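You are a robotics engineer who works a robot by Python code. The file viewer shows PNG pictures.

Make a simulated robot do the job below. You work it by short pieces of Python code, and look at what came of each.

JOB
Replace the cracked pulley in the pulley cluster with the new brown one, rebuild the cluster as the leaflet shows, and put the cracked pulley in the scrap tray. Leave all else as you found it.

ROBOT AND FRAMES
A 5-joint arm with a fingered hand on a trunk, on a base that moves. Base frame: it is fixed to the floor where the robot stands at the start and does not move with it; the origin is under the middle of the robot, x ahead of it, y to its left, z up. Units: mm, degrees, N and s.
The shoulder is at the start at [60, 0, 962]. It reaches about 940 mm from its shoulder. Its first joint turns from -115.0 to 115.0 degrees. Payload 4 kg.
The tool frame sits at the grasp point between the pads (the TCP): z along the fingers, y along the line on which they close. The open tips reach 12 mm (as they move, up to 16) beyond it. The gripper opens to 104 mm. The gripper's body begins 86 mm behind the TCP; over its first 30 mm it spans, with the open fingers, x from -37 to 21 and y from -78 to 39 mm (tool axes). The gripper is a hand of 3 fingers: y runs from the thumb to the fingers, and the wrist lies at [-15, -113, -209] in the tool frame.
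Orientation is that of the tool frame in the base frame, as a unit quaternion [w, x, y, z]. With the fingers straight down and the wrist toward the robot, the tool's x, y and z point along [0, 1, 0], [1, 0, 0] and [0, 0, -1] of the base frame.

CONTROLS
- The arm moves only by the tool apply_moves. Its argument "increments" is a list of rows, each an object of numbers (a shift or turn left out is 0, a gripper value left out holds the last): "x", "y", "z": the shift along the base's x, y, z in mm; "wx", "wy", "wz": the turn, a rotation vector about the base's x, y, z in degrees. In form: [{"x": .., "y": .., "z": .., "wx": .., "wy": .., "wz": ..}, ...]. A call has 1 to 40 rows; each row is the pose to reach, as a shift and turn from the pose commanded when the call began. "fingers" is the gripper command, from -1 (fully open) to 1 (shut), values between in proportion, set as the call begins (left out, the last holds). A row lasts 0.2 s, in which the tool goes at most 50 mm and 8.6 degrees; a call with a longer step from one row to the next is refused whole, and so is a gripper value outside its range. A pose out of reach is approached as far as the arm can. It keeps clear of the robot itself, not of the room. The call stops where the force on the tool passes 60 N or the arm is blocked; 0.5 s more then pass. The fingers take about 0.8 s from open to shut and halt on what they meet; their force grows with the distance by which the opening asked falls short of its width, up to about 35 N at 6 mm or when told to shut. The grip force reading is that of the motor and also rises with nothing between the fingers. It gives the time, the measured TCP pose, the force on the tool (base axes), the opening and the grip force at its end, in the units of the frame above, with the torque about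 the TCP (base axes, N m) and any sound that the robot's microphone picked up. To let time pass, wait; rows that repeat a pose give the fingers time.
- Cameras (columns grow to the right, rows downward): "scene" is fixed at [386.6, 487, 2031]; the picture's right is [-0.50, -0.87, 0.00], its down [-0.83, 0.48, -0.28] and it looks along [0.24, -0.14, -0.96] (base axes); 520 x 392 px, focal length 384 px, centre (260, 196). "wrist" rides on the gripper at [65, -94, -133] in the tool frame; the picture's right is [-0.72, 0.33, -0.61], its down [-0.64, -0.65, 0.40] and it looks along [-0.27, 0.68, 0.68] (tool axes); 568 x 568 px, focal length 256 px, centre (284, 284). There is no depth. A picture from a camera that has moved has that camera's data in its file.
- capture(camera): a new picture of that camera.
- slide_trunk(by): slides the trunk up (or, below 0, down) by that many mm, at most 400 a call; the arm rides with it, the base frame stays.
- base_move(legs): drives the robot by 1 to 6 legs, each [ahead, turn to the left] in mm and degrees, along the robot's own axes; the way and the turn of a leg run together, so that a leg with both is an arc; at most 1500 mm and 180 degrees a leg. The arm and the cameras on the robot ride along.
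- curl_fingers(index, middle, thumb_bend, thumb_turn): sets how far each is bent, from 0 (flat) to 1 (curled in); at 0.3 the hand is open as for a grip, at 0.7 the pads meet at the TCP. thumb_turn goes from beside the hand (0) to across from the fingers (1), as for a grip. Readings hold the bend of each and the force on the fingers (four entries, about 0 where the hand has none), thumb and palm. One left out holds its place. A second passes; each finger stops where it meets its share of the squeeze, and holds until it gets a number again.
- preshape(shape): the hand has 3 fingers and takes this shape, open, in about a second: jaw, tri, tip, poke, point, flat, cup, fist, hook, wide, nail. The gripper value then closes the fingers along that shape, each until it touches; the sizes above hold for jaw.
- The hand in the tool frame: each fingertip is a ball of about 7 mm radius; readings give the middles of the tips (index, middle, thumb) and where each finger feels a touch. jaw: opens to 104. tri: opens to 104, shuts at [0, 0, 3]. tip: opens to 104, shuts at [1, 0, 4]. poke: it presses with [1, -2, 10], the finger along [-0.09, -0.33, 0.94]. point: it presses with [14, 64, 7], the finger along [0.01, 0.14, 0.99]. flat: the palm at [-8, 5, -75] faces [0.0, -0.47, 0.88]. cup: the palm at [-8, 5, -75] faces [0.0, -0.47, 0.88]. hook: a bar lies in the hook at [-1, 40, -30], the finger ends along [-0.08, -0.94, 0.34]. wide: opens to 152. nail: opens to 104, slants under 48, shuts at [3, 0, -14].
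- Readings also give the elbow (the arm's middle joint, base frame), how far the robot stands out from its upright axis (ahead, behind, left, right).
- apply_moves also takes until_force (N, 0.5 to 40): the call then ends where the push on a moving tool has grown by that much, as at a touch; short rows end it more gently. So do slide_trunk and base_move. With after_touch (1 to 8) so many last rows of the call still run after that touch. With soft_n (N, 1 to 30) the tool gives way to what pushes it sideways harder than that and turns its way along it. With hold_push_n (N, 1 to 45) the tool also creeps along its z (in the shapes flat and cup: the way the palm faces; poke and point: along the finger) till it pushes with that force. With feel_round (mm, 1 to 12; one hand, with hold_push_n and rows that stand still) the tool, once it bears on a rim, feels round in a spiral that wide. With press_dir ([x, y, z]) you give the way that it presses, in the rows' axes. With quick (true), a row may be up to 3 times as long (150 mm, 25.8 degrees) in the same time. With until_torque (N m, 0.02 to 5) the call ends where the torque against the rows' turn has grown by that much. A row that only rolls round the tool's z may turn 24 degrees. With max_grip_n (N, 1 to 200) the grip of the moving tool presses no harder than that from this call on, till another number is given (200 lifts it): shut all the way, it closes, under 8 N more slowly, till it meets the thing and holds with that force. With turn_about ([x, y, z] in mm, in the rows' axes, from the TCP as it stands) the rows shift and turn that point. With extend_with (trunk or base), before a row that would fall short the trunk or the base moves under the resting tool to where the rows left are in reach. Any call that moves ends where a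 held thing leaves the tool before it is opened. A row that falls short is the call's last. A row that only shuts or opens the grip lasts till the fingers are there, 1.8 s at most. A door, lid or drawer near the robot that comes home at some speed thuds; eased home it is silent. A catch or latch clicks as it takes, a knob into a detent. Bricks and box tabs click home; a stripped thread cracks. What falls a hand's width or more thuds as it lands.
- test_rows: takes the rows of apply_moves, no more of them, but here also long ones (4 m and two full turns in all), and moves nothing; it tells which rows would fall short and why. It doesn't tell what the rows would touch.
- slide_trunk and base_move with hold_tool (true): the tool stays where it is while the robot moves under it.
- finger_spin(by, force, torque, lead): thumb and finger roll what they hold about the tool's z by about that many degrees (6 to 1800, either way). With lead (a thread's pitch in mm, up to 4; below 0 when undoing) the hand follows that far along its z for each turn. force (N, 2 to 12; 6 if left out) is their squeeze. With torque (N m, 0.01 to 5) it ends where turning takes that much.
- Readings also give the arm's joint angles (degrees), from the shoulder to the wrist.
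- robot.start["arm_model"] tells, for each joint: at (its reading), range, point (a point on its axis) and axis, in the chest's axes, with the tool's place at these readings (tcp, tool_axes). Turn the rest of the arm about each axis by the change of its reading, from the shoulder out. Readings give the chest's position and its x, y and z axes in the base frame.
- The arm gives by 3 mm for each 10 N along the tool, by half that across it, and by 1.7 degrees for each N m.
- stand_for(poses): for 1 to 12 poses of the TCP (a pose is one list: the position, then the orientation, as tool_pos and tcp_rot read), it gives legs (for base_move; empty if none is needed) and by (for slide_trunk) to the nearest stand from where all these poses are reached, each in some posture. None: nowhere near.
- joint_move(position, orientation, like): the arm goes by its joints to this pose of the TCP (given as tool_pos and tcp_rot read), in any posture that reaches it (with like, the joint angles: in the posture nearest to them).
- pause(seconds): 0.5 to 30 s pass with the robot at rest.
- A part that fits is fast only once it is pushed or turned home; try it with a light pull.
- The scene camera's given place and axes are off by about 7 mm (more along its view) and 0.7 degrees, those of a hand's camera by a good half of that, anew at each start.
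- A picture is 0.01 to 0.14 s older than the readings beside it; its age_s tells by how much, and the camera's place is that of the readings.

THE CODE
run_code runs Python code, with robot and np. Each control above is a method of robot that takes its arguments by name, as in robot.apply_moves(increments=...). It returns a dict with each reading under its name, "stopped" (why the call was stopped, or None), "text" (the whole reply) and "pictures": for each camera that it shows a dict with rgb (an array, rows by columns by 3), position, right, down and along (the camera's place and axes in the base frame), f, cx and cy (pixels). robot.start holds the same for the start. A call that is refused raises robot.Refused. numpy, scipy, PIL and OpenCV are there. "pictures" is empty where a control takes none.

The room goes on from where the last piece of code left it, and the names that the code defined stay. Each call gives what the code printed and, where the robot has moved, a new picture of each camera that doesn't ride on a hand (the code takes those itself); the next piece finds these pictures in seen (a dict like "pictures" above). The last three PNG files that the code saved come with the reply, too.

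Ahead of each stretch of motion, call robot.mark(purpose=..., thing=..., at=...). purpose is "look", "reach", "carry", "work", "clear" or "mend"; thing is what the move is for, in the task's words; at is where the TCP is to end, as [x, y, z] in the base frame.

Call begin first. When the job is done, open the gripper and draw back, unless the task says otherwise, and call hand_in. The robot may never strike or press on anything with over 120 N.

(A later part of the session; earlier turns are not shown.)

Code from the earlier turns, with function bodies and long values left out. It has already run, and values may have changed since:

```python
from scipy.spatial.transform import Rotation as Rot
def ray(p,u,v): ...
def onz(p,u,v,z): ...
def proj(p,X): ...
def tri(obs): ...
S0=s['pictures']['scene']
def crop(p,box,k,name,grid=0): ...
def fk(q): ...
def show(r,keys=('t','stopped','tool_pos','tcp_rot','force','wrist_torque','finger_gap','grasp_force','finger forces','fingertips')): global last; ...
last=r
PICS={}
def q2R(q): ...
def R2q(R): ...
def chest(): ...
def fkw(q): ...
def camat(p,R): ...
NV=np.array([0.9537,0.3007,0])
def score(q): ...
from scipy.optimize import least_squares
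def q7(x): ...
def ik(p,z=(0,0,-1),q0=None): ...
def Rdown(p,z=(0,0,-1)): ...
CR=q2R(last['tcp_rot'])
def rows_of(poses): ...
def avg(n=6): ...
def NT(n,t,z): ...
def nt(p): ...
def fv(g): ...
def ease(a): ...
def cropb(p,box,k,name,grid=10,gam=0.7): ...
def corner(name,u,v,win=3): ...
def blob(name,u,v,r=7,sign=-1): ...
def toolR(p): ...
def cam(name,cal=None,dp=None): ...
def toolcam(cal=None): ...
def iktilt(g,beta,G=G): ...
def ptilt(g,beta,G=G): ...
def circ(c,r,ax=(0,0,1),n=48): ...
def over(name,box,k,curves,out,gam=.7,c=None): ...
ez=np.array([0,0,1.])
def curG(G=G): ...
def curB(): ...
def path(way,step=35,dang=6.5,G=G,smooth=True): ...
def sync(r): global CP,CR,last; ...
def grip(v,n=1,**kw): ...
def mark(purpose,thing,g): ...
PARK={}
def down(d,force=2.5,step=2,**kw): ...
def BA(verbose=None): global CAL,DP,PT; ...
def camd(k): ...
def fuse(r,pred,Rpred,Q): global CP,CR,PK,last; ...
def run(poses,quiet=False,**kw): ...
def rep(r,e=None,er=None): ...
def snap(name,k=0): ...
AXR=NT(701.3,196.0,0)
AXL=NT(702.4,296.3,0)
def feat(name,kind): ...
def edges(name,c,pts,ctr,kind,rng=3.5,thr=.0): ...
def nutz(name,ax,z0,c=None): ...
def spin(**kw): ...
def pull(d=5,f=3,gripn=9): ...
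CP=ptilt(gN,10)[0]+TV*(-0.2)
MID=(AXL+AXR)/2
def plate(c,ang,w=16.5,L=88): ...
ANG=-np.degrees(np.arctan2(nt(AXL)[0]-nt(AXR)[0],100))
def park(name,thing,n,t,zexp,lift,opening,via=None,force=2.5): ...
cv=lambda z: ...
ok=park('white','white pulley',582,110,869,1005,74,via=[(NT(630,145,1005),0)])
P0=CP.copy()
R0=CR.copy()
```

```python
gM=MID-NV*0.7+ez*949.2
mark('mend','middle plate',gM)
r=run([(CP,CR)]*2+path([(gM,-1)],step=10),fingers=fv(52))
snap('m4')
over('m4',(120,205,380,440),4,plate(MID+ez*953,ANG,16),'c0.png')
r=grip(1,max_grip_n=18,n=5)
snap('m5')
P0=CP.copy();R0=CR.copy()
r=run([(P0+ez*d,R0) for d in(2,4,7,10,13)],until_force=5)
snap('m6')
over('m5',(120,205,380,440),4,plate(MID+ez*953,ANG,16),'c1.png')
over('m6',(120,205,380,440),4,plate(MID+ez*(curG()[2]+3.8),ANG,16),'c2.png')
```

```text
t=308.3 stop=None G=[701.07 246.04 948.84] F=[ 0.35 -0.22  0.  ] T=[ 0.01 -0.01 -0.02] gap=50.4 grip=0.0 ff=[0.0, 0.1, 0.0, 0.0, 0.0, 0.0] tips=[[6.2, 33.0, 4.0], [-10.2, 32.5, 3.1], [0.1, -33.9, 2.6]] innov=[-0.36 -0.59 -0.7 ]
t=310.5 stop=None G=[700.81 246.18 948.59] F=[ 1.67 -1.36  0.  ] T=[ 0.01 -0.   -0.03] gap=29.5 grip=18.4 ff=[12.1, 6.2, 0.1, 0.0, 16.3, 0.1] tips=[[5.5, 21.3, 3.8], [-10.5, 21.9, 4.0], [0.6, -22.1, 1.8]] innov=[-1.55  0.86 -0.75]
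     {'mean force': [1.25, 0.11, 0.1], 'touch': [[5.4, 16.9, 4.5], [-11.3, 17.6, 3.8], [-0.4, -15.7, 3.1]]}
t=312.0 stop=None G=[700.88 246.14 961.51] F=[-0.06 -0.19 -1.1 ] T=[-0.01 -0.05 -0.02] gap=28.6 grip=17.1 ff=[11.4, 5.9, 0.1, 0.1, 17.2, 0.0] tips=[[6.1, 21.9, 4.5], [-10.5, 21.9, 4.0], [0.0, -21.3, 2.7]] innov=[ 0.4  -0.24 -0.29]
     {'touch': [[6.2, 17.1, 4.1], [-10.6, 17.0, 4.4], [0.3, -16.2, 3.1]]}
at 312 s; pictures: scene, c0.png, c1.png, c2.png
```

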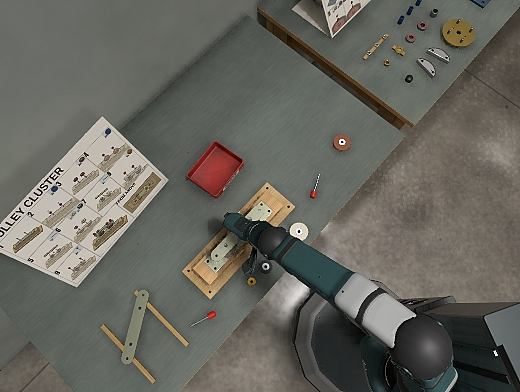

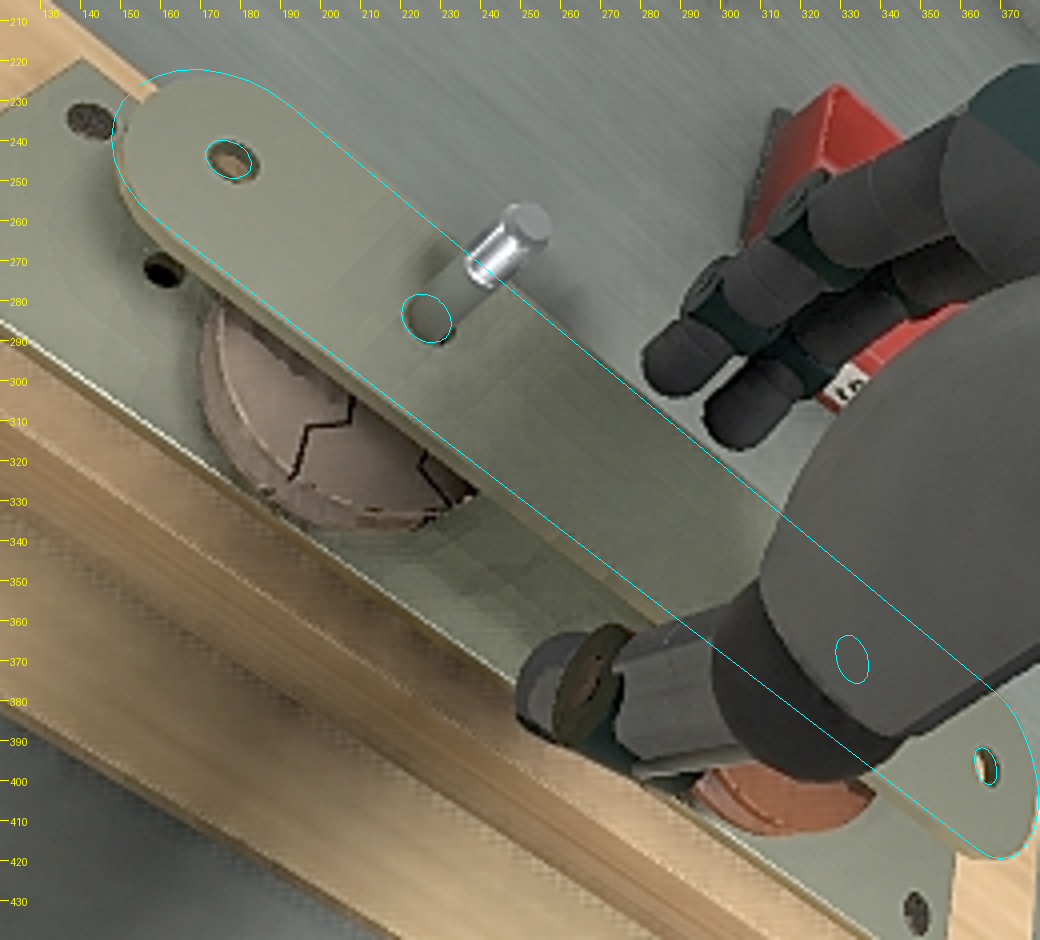

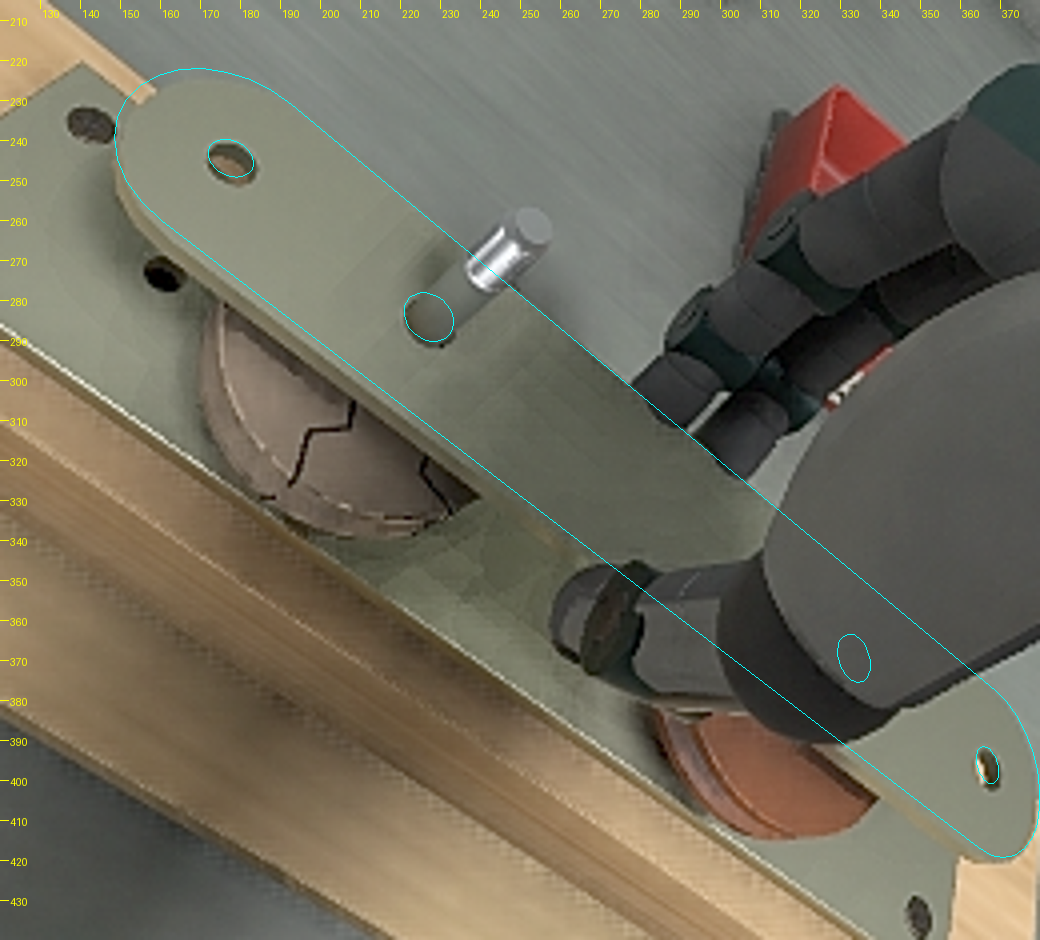

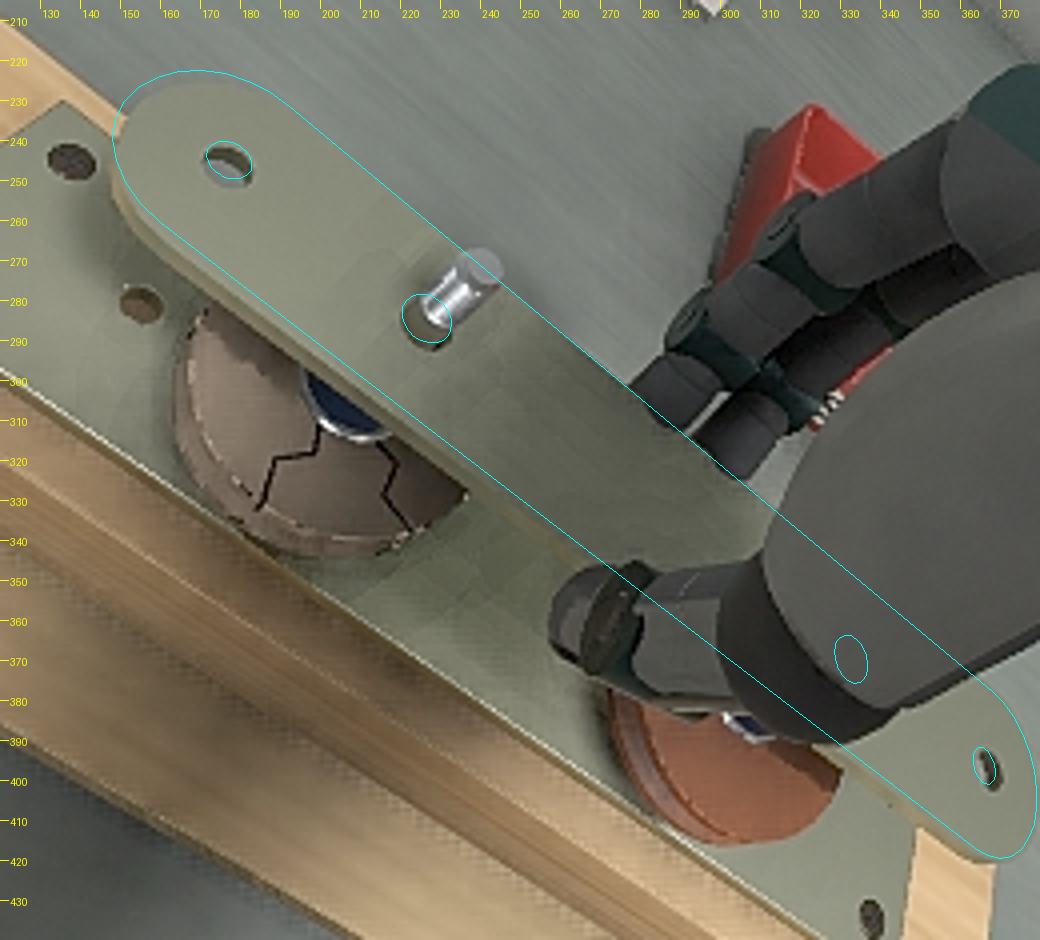

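```python
mark('carry','middle plate',NT(682,635,869))
P0=CP.copy();R0=CR.copy()
r=run([(P0+ez*d,R0) for d in(3,7,11,15,19,23,28,34,40)],until_force=5)
snap('m7')
over('m7',(120,205,380,440),4,plate(curG()+NV*.5+ez*3.8,ANG,16),'c0.png')
if not r['stopped']:
    r=run(path([(NT(702,300,1012),-1),(NT(695,470,1005),0),(NT(682,635,930),0),(NT(682,635,879),0)],step=40))
    snap('mid_air',2)
```

```text
t=314.4 stop=None G=[ 700.95  246.12 1001.69] F=[-0.82 -0.27 -1.4 ] T=[-0.01 -0.03  0.02] gap=28.6 grip=18.0 ff=[11.4, 5.6, 0.0, 0.0, 17.0, 0.0] tips=[[6.1, 21.9, 4.5], [-9.9, 22.1, 4.0], [0.6, -21.4, 3.2]] innov=[ 0.46 -0.14  0.79]
     {'touch': [[5.5, 16.3, 3.8], [-9.7, 17.3, 3.8], [1.0, -16.9, 2.9]]}
t=317.9 stop=None G=[681.66 634.75 878.33] F=[ 0.1  -0.03 -1.6 ] T=[-0.01 -0.02  0.01] gap=28.5 grip=17.7 ff=[11.1, 6.2, 0.0, 0.0, 17.1, 0.0] tips=[[6.1, 21.9, 4.5], [-12.6, 21.5, 4.4], [0.6, -21.4, 3.2]] innov=[-0.79 -0.57 -1.6 ]
     {'touch': [[6.6, 18.2, 3.9], [-11.9, 16.2, 3.8], [1.6, -16.4, 3.4]]}
at 318 s; pictures: scene, c0.png, mid_air.png
```

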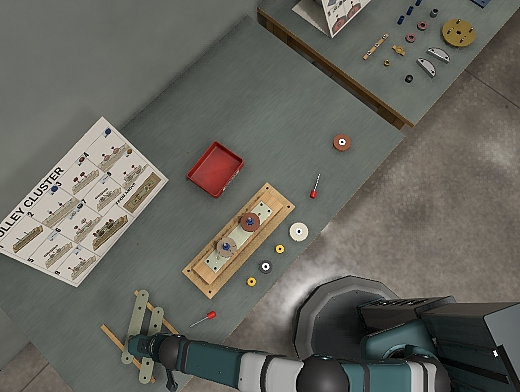

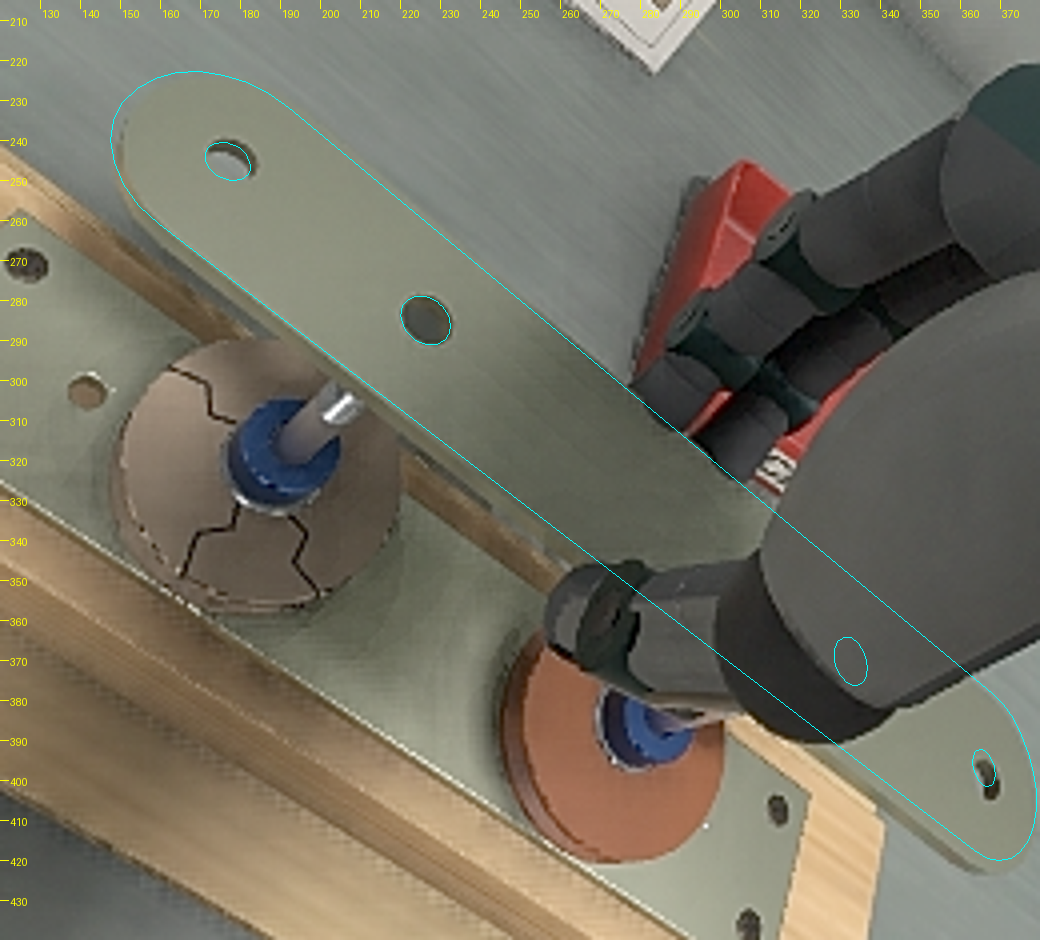

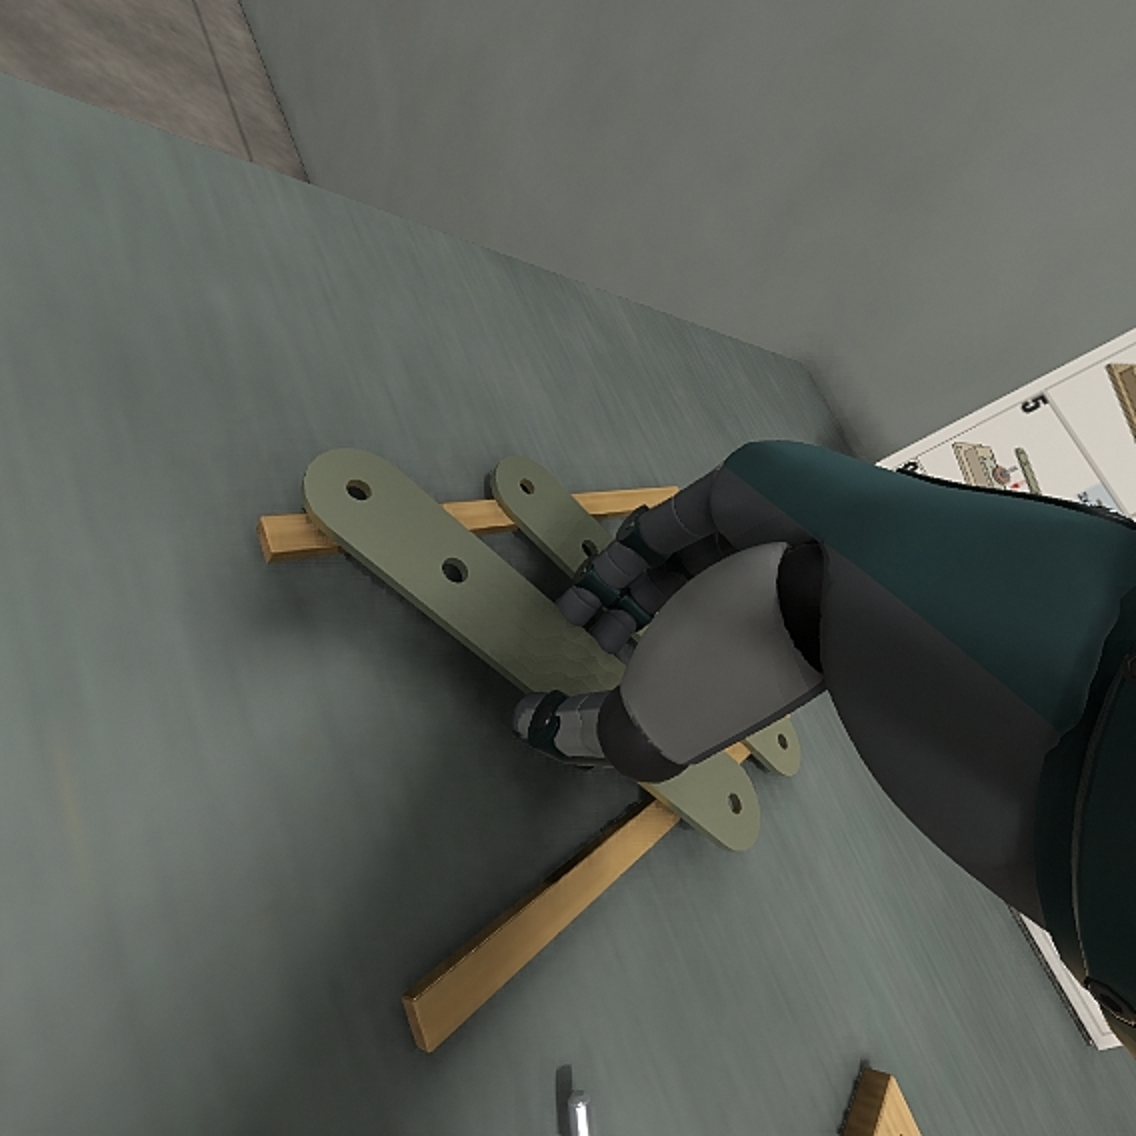

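```python
r=down(14,3,step=2)
snap('mid_set')
if r['stopped']:
    mark('clear','middle plate',curG())
    grip(fv(45));snap('mid_open');PARK['mid']=curG()
    cropb(PICS['mid_open'],(120,205,400,440),4,'c0.png')
    mark('reach','cracked pulley',AXL+ez*932.5)
    poses=path([(NT(682,634,930),0),(NT(695,450,1015),0),(AXL+ez*1020,0),(AXL+ez*965,0)],step=42)
    r=run(poses[:3],quiet=True) if False else None
    r=run(poses,fingers=fv(47))
    snap('c0')
    over('c0',(200,280,345,420),7,[circ(AXL+ez*938,28),circ(AXL+ez*984,4),circ(AXL+ez*949,10)],'c1.png')
```

```text
t=320.0 stop=stopped in row 7: the force on the tool changed by as much as was aske G=[681.91 635.21 868.9 ] F=[ 0.64 -0.31  1.2 ] T=[ 0.04  0.01 -0.02] gap=28.6 grip=18.3 ff=[10.8, 6.5, 0.0, 0.1, 17.3, 0.0] tips=[[6.0, 19.9, 4.5], [-10.8, 20.6, 4.6], [-0.3, -22.7, 2.7]] innov=[0.85 1.55 4.57]
     {'touch': [[6.4, 15.0, 4.3], [-11.1, 17.4, 3.9], [0.1, -17.4, 3.0]]}
t=321.1 stop=None G=[682.03 635.46 868.8 ] F=[-0.2  -1.62  1.1 ] T=[ 0.01 -0.03  0.02] gap=45.4 grip=0.1 ff=[0.0, 0.6, 0.0, 0.1, 0.1, 0.0] tips=[[5.9, 29.9, 3.6], [-11.6, 30.9, 4.3], [-0.5, -30.9, 2.7]] innov=[ 0.48  1.02 -0.2 ]
     {'mean force': [-0.19, -0.41, 1.15], 'touch': [None, [-12.0, 46.7, -0.1], None]}
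t=324.4 stop=None G=[702.5  297.14 963.69] F=[-0.13 -0.07 -0.1 ] T=[-0.   -0.01 -0.02] gap=46.6 grip=0.1 ff=[0.0, 0.0, 0.1, 0.0, 0.0, 0.0] tips=[[5.9, 29.9, 3.6], [-10.8, 30.7, 4.3], [0.3, -31.8, 2.6]] innov=[ 0.34  2.21 -2.8 ]
at 324 s; pictures: scene, c0.png, c1.png
```

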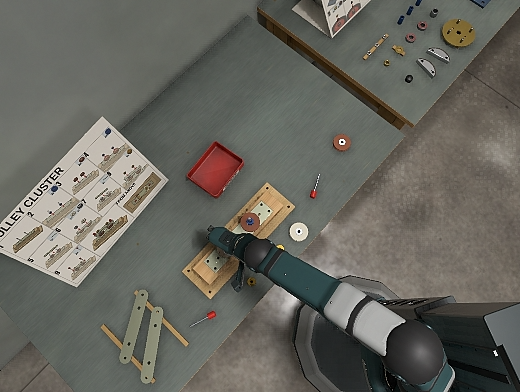

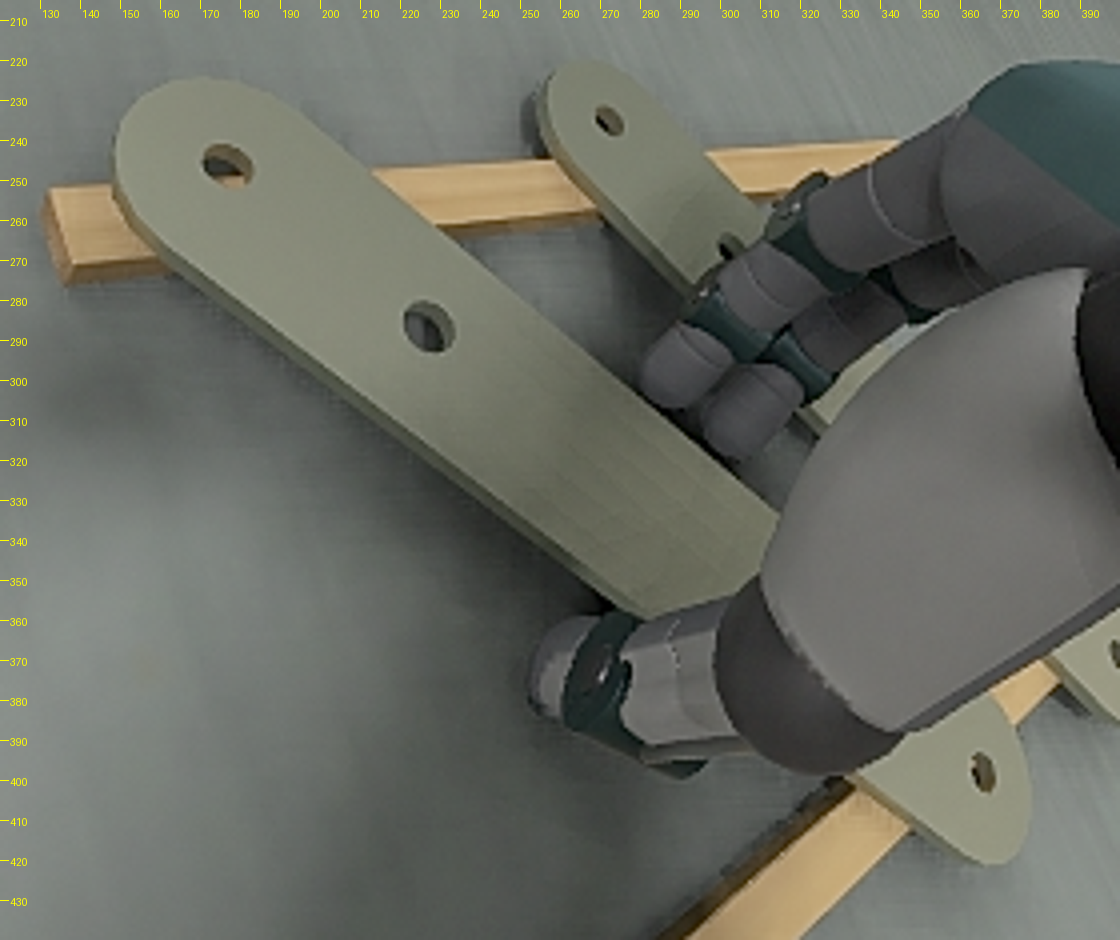

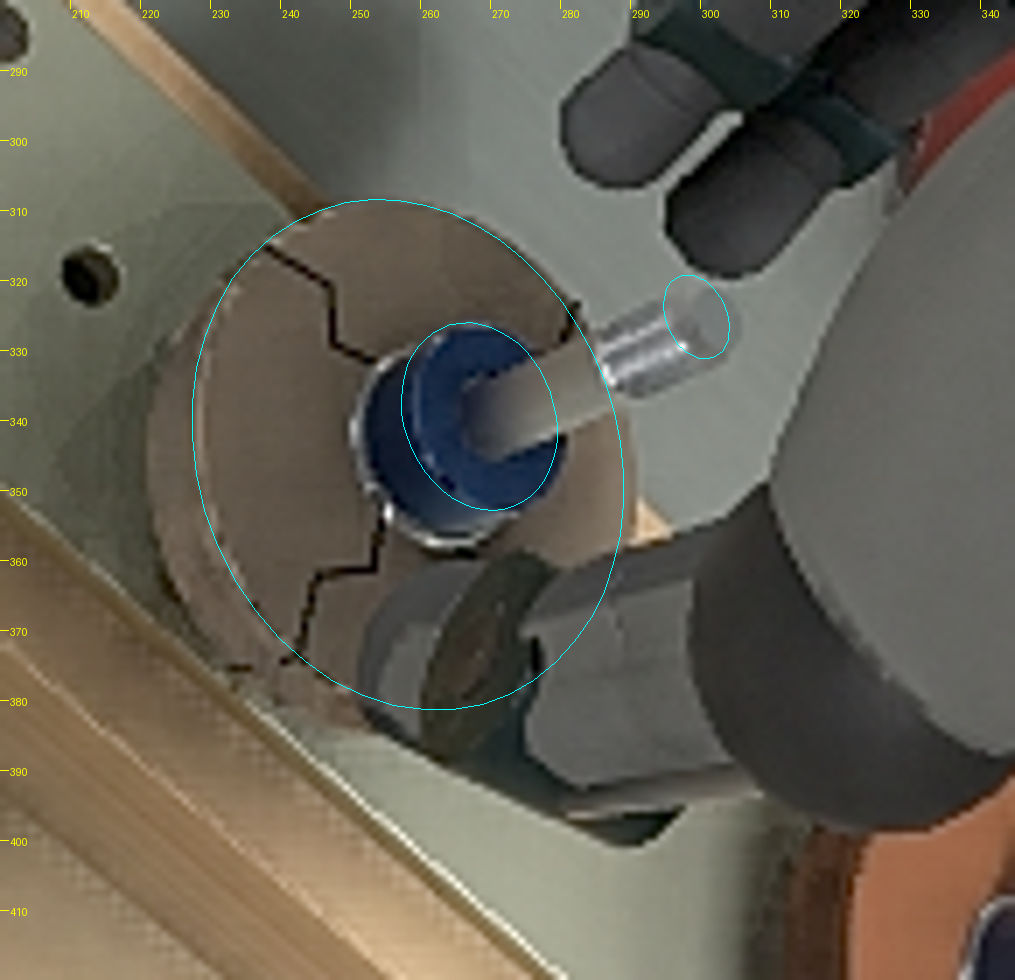

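```python
gC=AXL-NV*.5+ez*932.3
r=run([(CP,CR)]+path([(gC,0)],step=12),fingers=fv(76))
snap('c1')
r=grip(1,max_grip_n=11,n=6)
snap('c2')
mark('carry','cracked pulley',NT(745,-10,869))
P0=CP.copy();R0=CR.copy()
r=run([(P0+ez*d,R0) for d in(3,7,12,17,22,27,32,37,42,47,52,57,62,68,74)],until_force=7)
snap('c3')
cv=lambda z:[circ(AXL+ez*z,28),circ(AXL+ez*984,4),circ(AXL+ez*(z+11),10)]
over('c2',(220,280,345,400),7,cv(938),'c0.png');over('c3',(220,280,345,400),7,cv(1012),'c1.png')
```

```text
t=326.4 stop=None G=[701.93 296.05 932.5 ] F=[-0.1   0.35  0.1 ] T=[ 0.   -0.02  0.  ] gap=74.9 grip=0.1 ff=[0.0, 0.0, 0.0, 0.0, 0.0, 0.0] tips=[[5.6, 44.3, 4.0], [-10.4, 45.1, 4.4], [0.0, -46.4, 3.1]] innov=[ 0.19 -0.84  0.6 ]
t=328.6 stop=None G=[701.94 295.91 932.6 ] F=[-0.25 -0.13  0.7 ] T=[-0.    0.02 -0.01] gap=49.9 grip=11.1 ff=[6.3, 3.6, 0.0, 0.0, 10.0, 0.0] tips=[[6.5, 32.6, 4.2], [-11.4, 30.6, 4.3], [0.0, -32.9, 2.8]] innov=[ 0.04 -0.56  0.4 ]
     {'mean force': [0.13, 0.16, -0.07], 'touch': [[6.2, 27.9, 3.6], [-9.8, 26.0, 3.7], [1.1, -27.1, 3.7]]}
t=332.1 stop=None G=[ 701.95  295.91 1006.28] F=[-0.26  0.5  -0.2 ] T=[-0.03  0.02  0.02] gap=49.4 grip=11.0 ff=[6.3, 3.6, 0.0, 0.0, 10.0, 0.0] tips=[[6.5, 32.6, 4.2], [-11.4, 30.6, 4.3], [0.0, -32.9, 2.8]] innov=[ 0.06 -0.02 -1.4 ]
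     {'touch': [[5.8, 27.6, 4.4], [-9.7, 25.7, 4.0], [0.6, -26.7, 2.4]]}
at 332 s; pictures: scene, c0.png, c1.png
```

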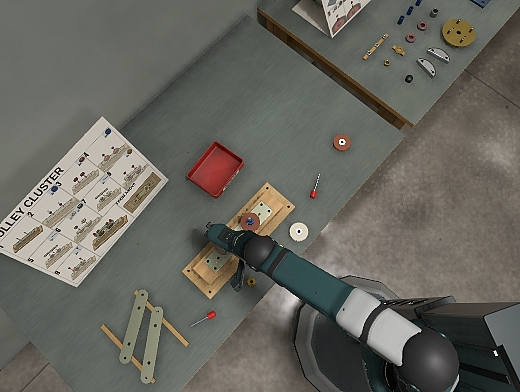

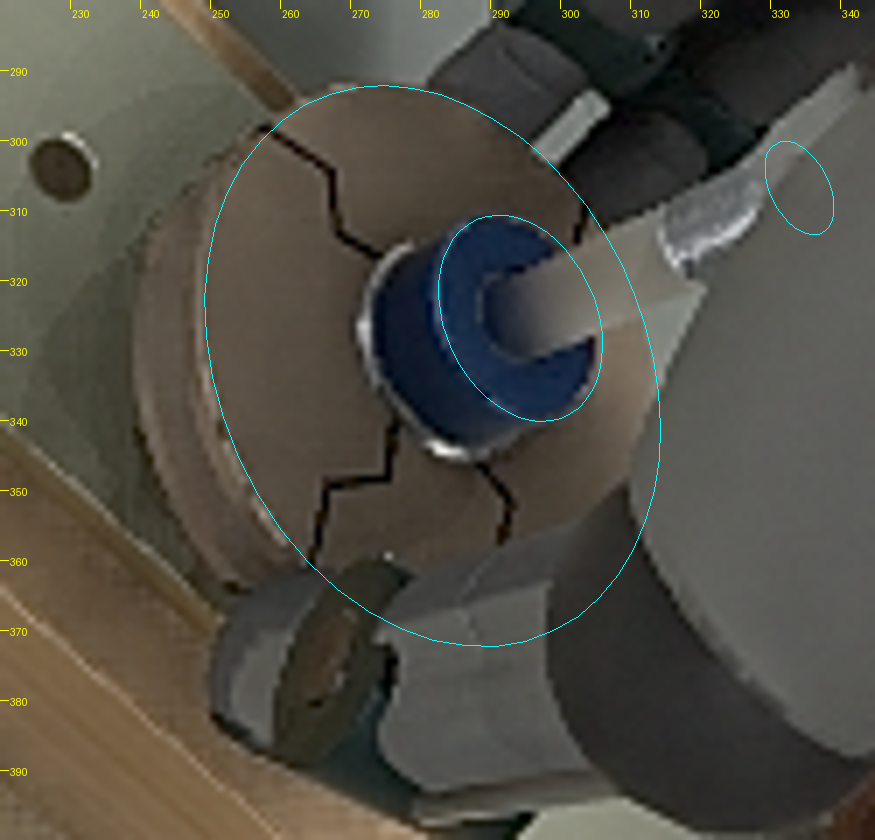

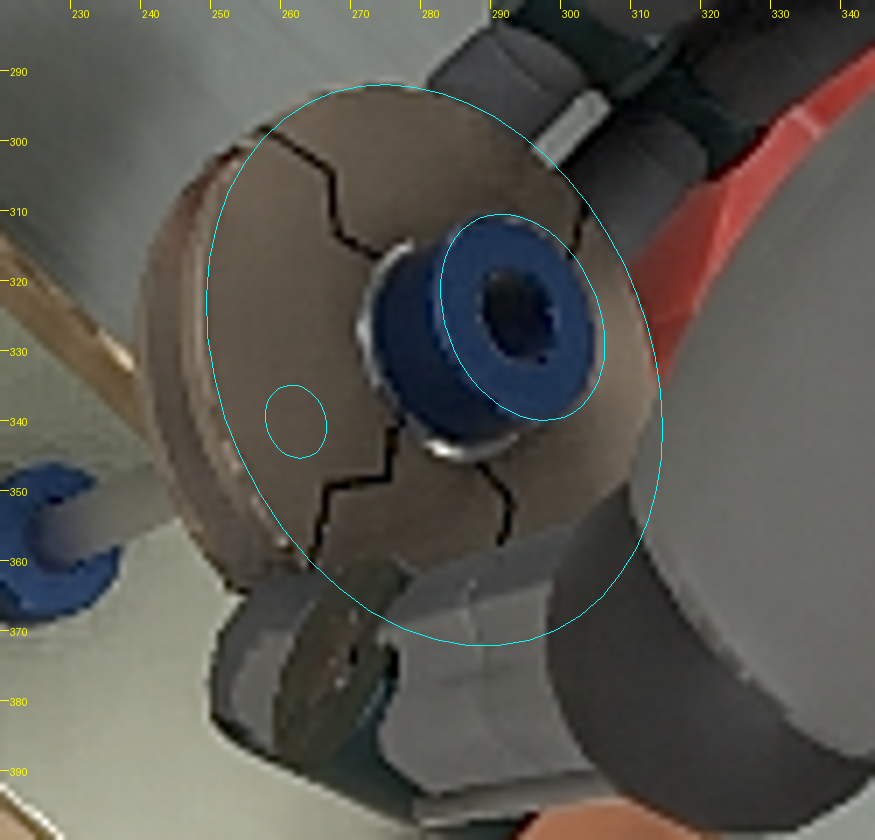

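```python
mark('carry','cracked pulley',NT(745,-10,869))
r=run(path([(NT(715,200,1015),0),(NT(735,70,1000),0),(NT(745,-10,920),0),(NT(745,-10,874),0)],step=34))
snap('cr_air')
r=down(14,2.5,step=2)
snap('cr_set')
if r['stopped']:
    mark('clear','cracked pulley',curG())
    grip(fv(76));snap('cr_open',2);PARK['cr']=curG()
# calibrate the scene camera on points known from the hand camera
sc=[((210,291.9),PT['bs_nl']),((188.5,270.8),PT['bs_fl']),((215.3,268.3),PT['ps_nl']),((208,261.1),PT['ps_fl']),((249.6,218),AXR+ez*988),((224.9,244.6),AXL+ez*988),((288.5,206.7),NT(656.5,71,872)),((168.5,180),PT['LBR']),((77.5,287),PT['LBL'])]
def scam(x):
    M=Rot.from_rotvec(np.radians(x[3:])).as_matrix()@np.array([S0['right'],S0['down'],S0['along']]).T
    return dict(position=S0['position']+x[:3],right=M[:,0],down=M[:,1],along=M[:,2],f=S0['f'],cx=260,cy=196)
o=least_squares(lambda x:np.r_[np.concatenate([(proj(scam(x),X)-uv)/.4 for uv,X in sc]),x[:3]/7,x[3:]/.6],np.zeros(6));SC=scam(o.x);print(o.x,o.cost)
NEW=onz(SC,342,142,874);print('new',nt(NEW))
print([nt(onz(SC,u,v,890)).round() for u,v in[(216,141.5),(244,161),(216,196),(186,175)]])
```

```text
t=335.8 stop=None G=[745.15 -10.27 874.26] F=[-0.64  0.31  0.1 ] T=[-0.    0.02  0.  ] gap=49.3 grip=10.9 ff=[6.6, 4.2, 0.0, 0.0, 10.2, 0.0] tips=[[4.8, 32.6, 3.9], [-11.4, 30.6, 4.3], [0.0, -32.9, 2.8]] innov=[ 0.49 -0.73  0.7 ]
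     {'touch': [[4.3, 28.5, 4.0], [-9.5, 26.6, 3.8], [-0.3, -26.7, 3.0]]}
t=337.4 stop=stopped in row 5: the force on the tool changed by as much as was aske G=[744.83 -10.19 868.6 ] F=[ 0.24 -0.91  0.7 ] T=[ 0.01  0.02 -0.01] gap=49.3 grip=11.3 ff=[6.7, 4.2, 0.1, 0.1, 10.6, 0.0] tips=[[4.8, 32.6, 3.9], [-11.4, 30.6, 4.3], [-0.5, -32.8, 2.7]] innov=[-1.12  0.3   8.34]
     {'touch': [[5.2, 27.3, 4.2], [-8.9, 26.8, 4.1], [-0.4, -28.1, 2.9]]}
t=338.9 stop=None G=[744.67 -10.14 868.55] F=[-0.65  0.94 -1.  ] T=[ 0.01 -0.01  0.03] gap=78.4 grip=0.1 ff=[0.0, 0.4, 0.0, 0.0, 0.0, 0.1] tips=[[5.8, 44.8, 4.3], [-10.5, 45.4, 3.9], [0.2, -45.8, 3.0]] innov=[-0.71  0.19 -0.1 ]
     {'mean force': [-0.34, -0.02, 0.64]}
[ 1.67  1.01  6.1   0.39  0.01 -0.36] 1.7602773755472336
new [ 668.91 -210.66  874.  ]
[array([971.,  68., 890.]), array([858.,  57., 890.]), array([844., 200., 890.]), array([962., 214., 890.])]
at 339 s; pictures: scene, cr_open.png
```

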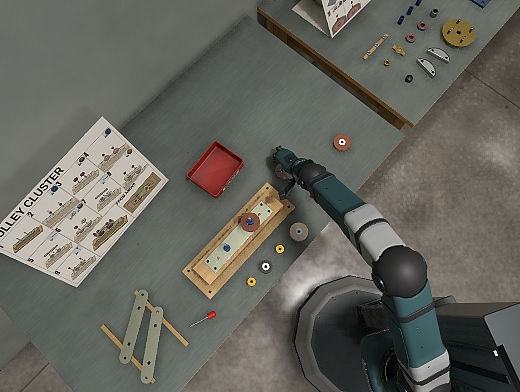

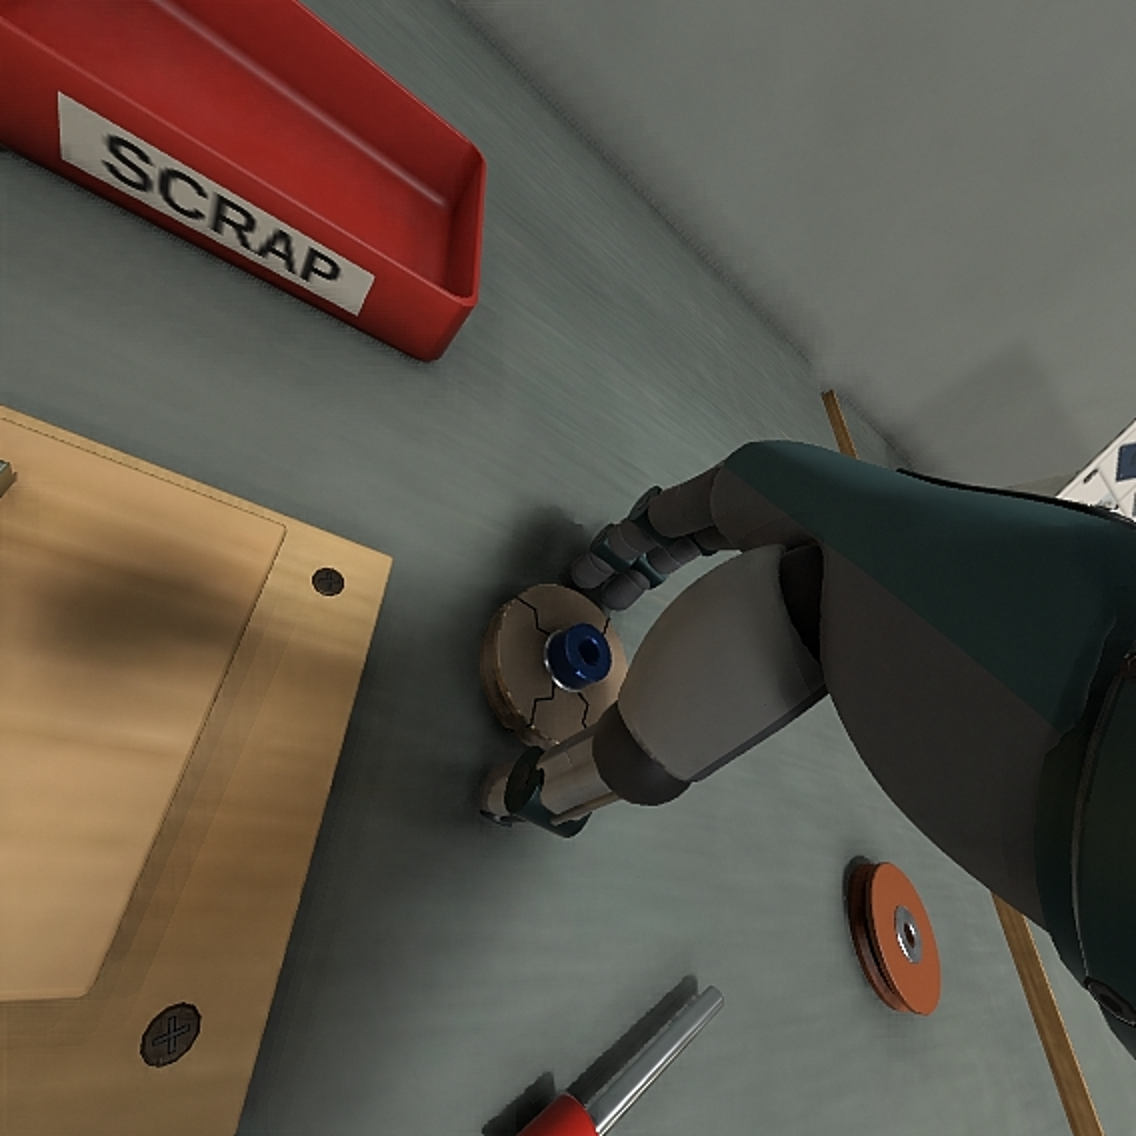

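```python
X,e=tri([(cam('cr_open'),454.3,467.3),(SC,342,142)]);print(nt(X),e,nt(onz(cam('cr_open'),454.3,467.3,875)))
NEW=X*[1,1,0]
mark('reach','new brown pulley',NEW+ez*869)
r=run(path([(NT(745,-10,915),0),(NT(700,-130,925),0),(NEW+ez*915,0),(NEW+ez*893,0)],step=40),fingers=fv(78))
snap('n0')
over('n0',(200,280,345,420),7,[circ(NEW+ez*874,28),circ(NEW+ez*875,11),circ(NEW+ez*875,4.5)],'c0.png')
```

```text
[ 667.97 -210.19  874.61] [0.85, 0.85] [ 667.19 -208.84  875.  ]
t=341.4 stop=None G=[ 667.73 -210.46  893.  ] F=[-0.01  0.63 -0.6 ] T=[ 0.01 -0.04  0.  ] gap=79.4 grip=0.1 ff=[0.0, 0.0, 0.0, 0.0, 0.0, 0.0] tips=[[6.0, 46.2, 3.2], [-10.5, 45.4, 3.9], [-0.8, -46.8, 2.8]] innov=[-0.88 -0.99 -0.  ]
at 341 s; pictures: scene, c0.png
```

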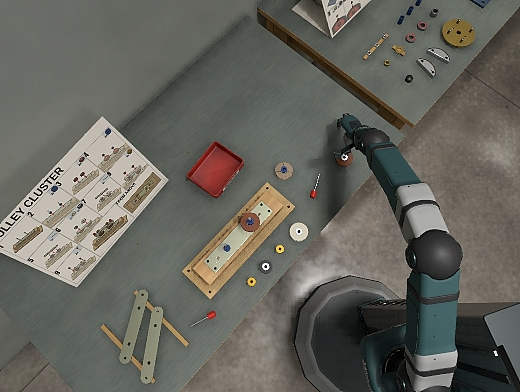

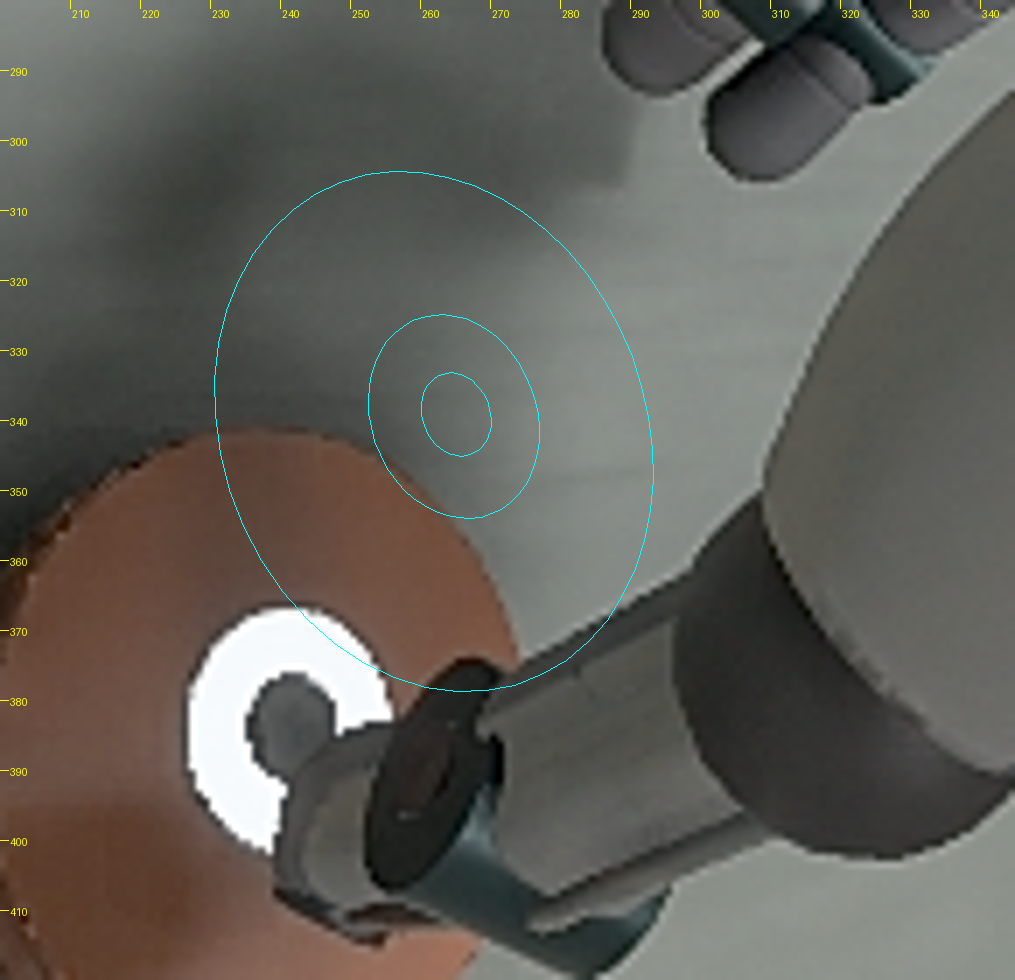

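```python
print(last['text'][-200:])
S1=robot.capture(camera='scene')['pictures']['scene']
crop(S1,(260,100,400,220),8,'c1.png',10)
snap('n1',2)
print(nt(onz(cam('n0'),241.5,383.7,875)),np.abs(PICS['n1']['rgb'].astype(float)-PICS['n0']['rgb'])[340:420,200:280].mean())
```

```text
ot x, y, heading: [46.6, 195.1, 77.3]
stands out: [286.0, 286.0, 326.0, 754.0]
chest position: [43.8, 193.9, 1061.7]
chest axes: [[0.2191, 0.9757, 0.0001], [-0.9757, 0.2191, 0.0], [0.0, -0.0001, 1.0]]
[ 640.57 -184.88  875.  ] 28.320729166666666
at 341 s; pictures: c1.png, n1.png
```

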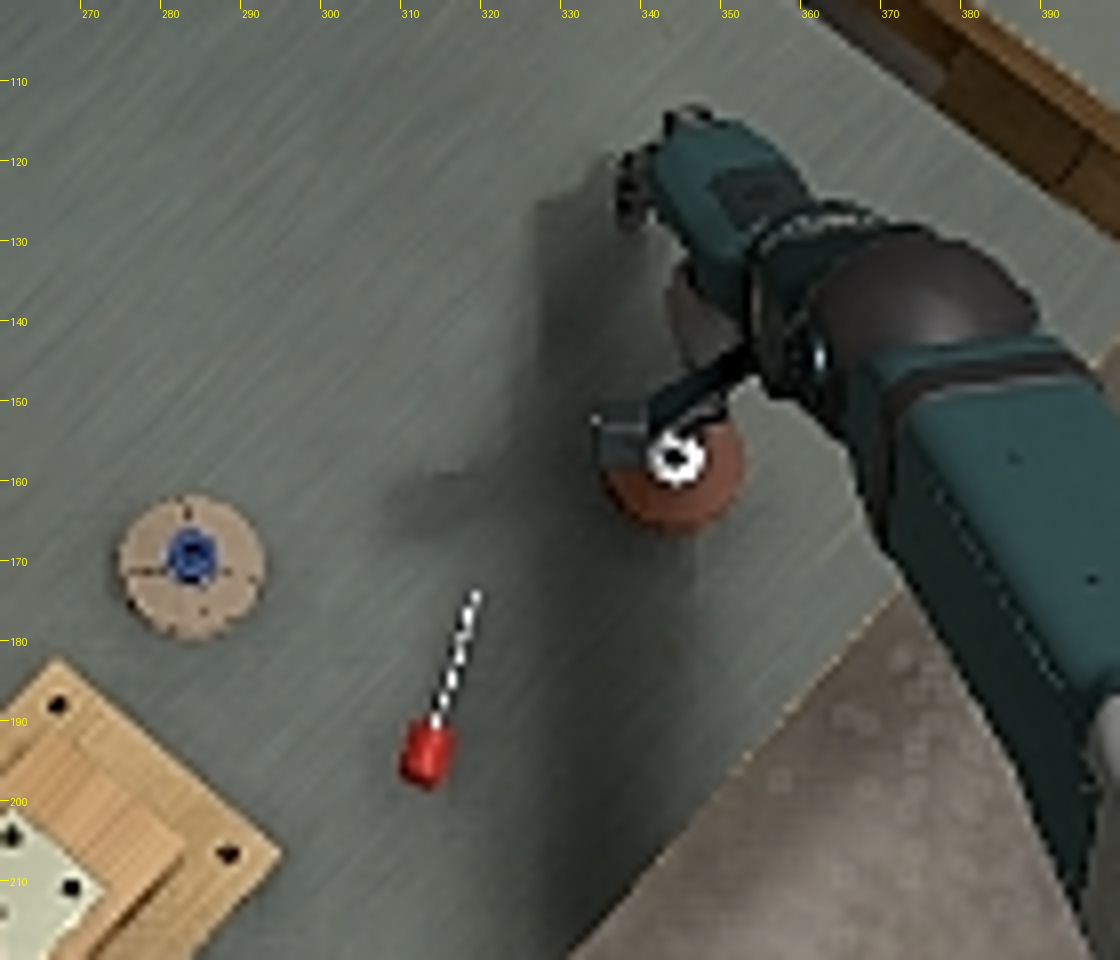

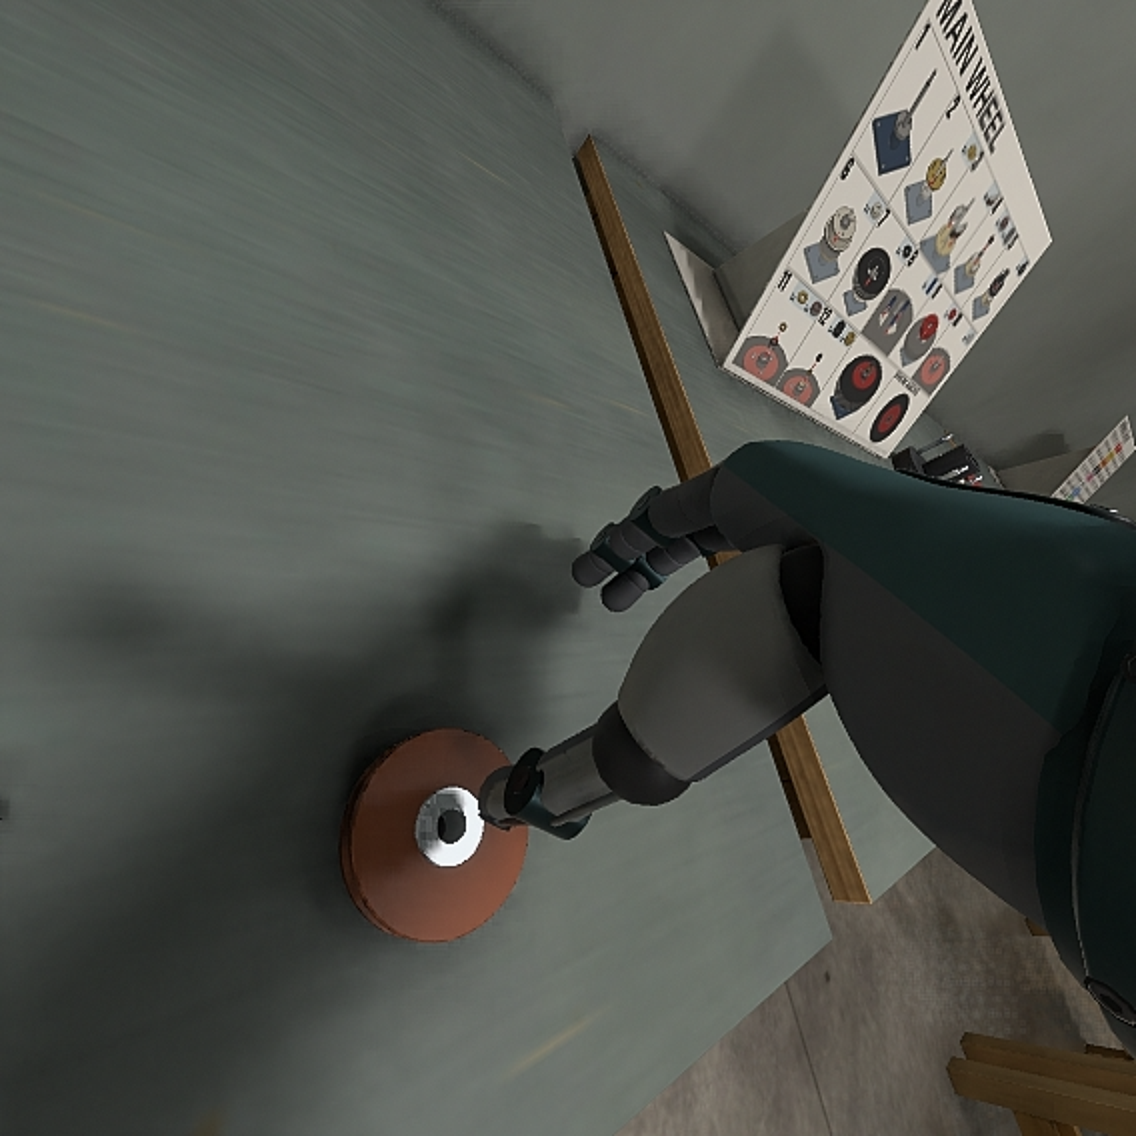

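```python
snap('n2')
d=np.abs(PICS['n2']['rgb'].astype(float)-PICS['n1']['rgb'])[360:470,170:260].mean();print(d)
def fitcirc(name,ctr,r,kind,sel=None,c=None,rng=3.5,thr=.1,free='xy',its=3,ax=(0,0,1)):
    c=cam(name) if c is None else c;ctr=np.array(ctr,float)
    for it in range(its):
        pts=np.array(circ(ctr,r,ax,n=72));e,nr,st=edges(name,c,pts,ctr,kind,rng if it==0 else 2);ok=st>thr
        if sel is not None: ok&=sel(e,nr)
        def f(x):
            rr=r if free=='xy' else x[2]
            P=np.array(circ(ctr+[x[0],x[1],0],rr,ax,n=72))[ok]
            return ((np.array([proj(c,X) for X in P])-e[ok])*nr[ok]).sum(1)
        o=least_squares(f,[0,0] if free=='xy' else [0,0,r],loss='cauchy',f_scale=.4);ctr=ctr+[o.x[0],o.x[1],0]
        if free!='xy': r=o.x[2]
    return ctr,r,int(ok.sum()),float(np.median(np.abs(o.fun)))
X=onz(cam('n2'),225.7,412.5,875);print(nt(X),nt(onz(SC,344.4,157.2,875)))
c_,r_,k_,m_=fitcirc('n2',X,11,'bright',free='xyr');print(nt(c_),r_,k_,m_)
NEW=c_*[1,1,0]
if d<4:
    mark('reach','new brown pulley',NEW+ez*869)
    r=run(path([(NEW+ez*895,0),(NEW+ez*884,0)],step=25))
    snap('n3')
    over('n3',(200,280,345,420),7,[circ(NEW+ez*874,28),circ(NEW+ez*875,11),circ(NEW+ez*875,4.5)],'c0.png')
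```

```text
6.140572390572391
[ 626.53 -171.56  875.  ] [ 629.64 -173.7   875.  ]
[ 626.46 -171.49  875.  ] 10.618944620918986 73 0.28591844198718575
at 341 s; pictures: none, as the robot has not moved
```

```python
print(nt(fitcirc('n1',X,10.6,'bright')[0]))
mark('reach','new brown pulley',NEW+ez*869)
r=run(path([(NEW+ez*895,0),(NEW+ez*886,0)],step=25))
snap('n3')
c_,r_,k_,m_=fitcirc('n3',NEW+ez*874,28,'red',sel=lambda e,nr:e[:,1]<362,free='xyr');print(nt(c_),r_,k_,m_)
over('n3',(200,280,345,420),7,[circ(NEW+ez*874,28),circ(NEW+ez*875,11),circ(NEW+ez*875,4.5)],'c0.png')
```

```text
[ 626.46 -171.52  875.  ]
t=342.8 stop=None G=[ 626.69 -171.49  885.91] F=[ 0.23 -0.28  0.2 ] T=[ 0.01 -0.01  0.  ] gap=79.4 grip=0.1 ff=[0.1, 0.0, 0.0, 0.1, 0.0, 0.0] tips=[[6.0, 46.2, 3.2], [-10.5, 45.4, 3.9], [-0.8, -46.8, 2.8]] innov=[ 0.93 -0.02 -0.3 ]
[ 623.   -166.67  874.  ] 29.235808241119667 43 0.1631213084331508
at 343 s; pictures: scene, c0.png
```

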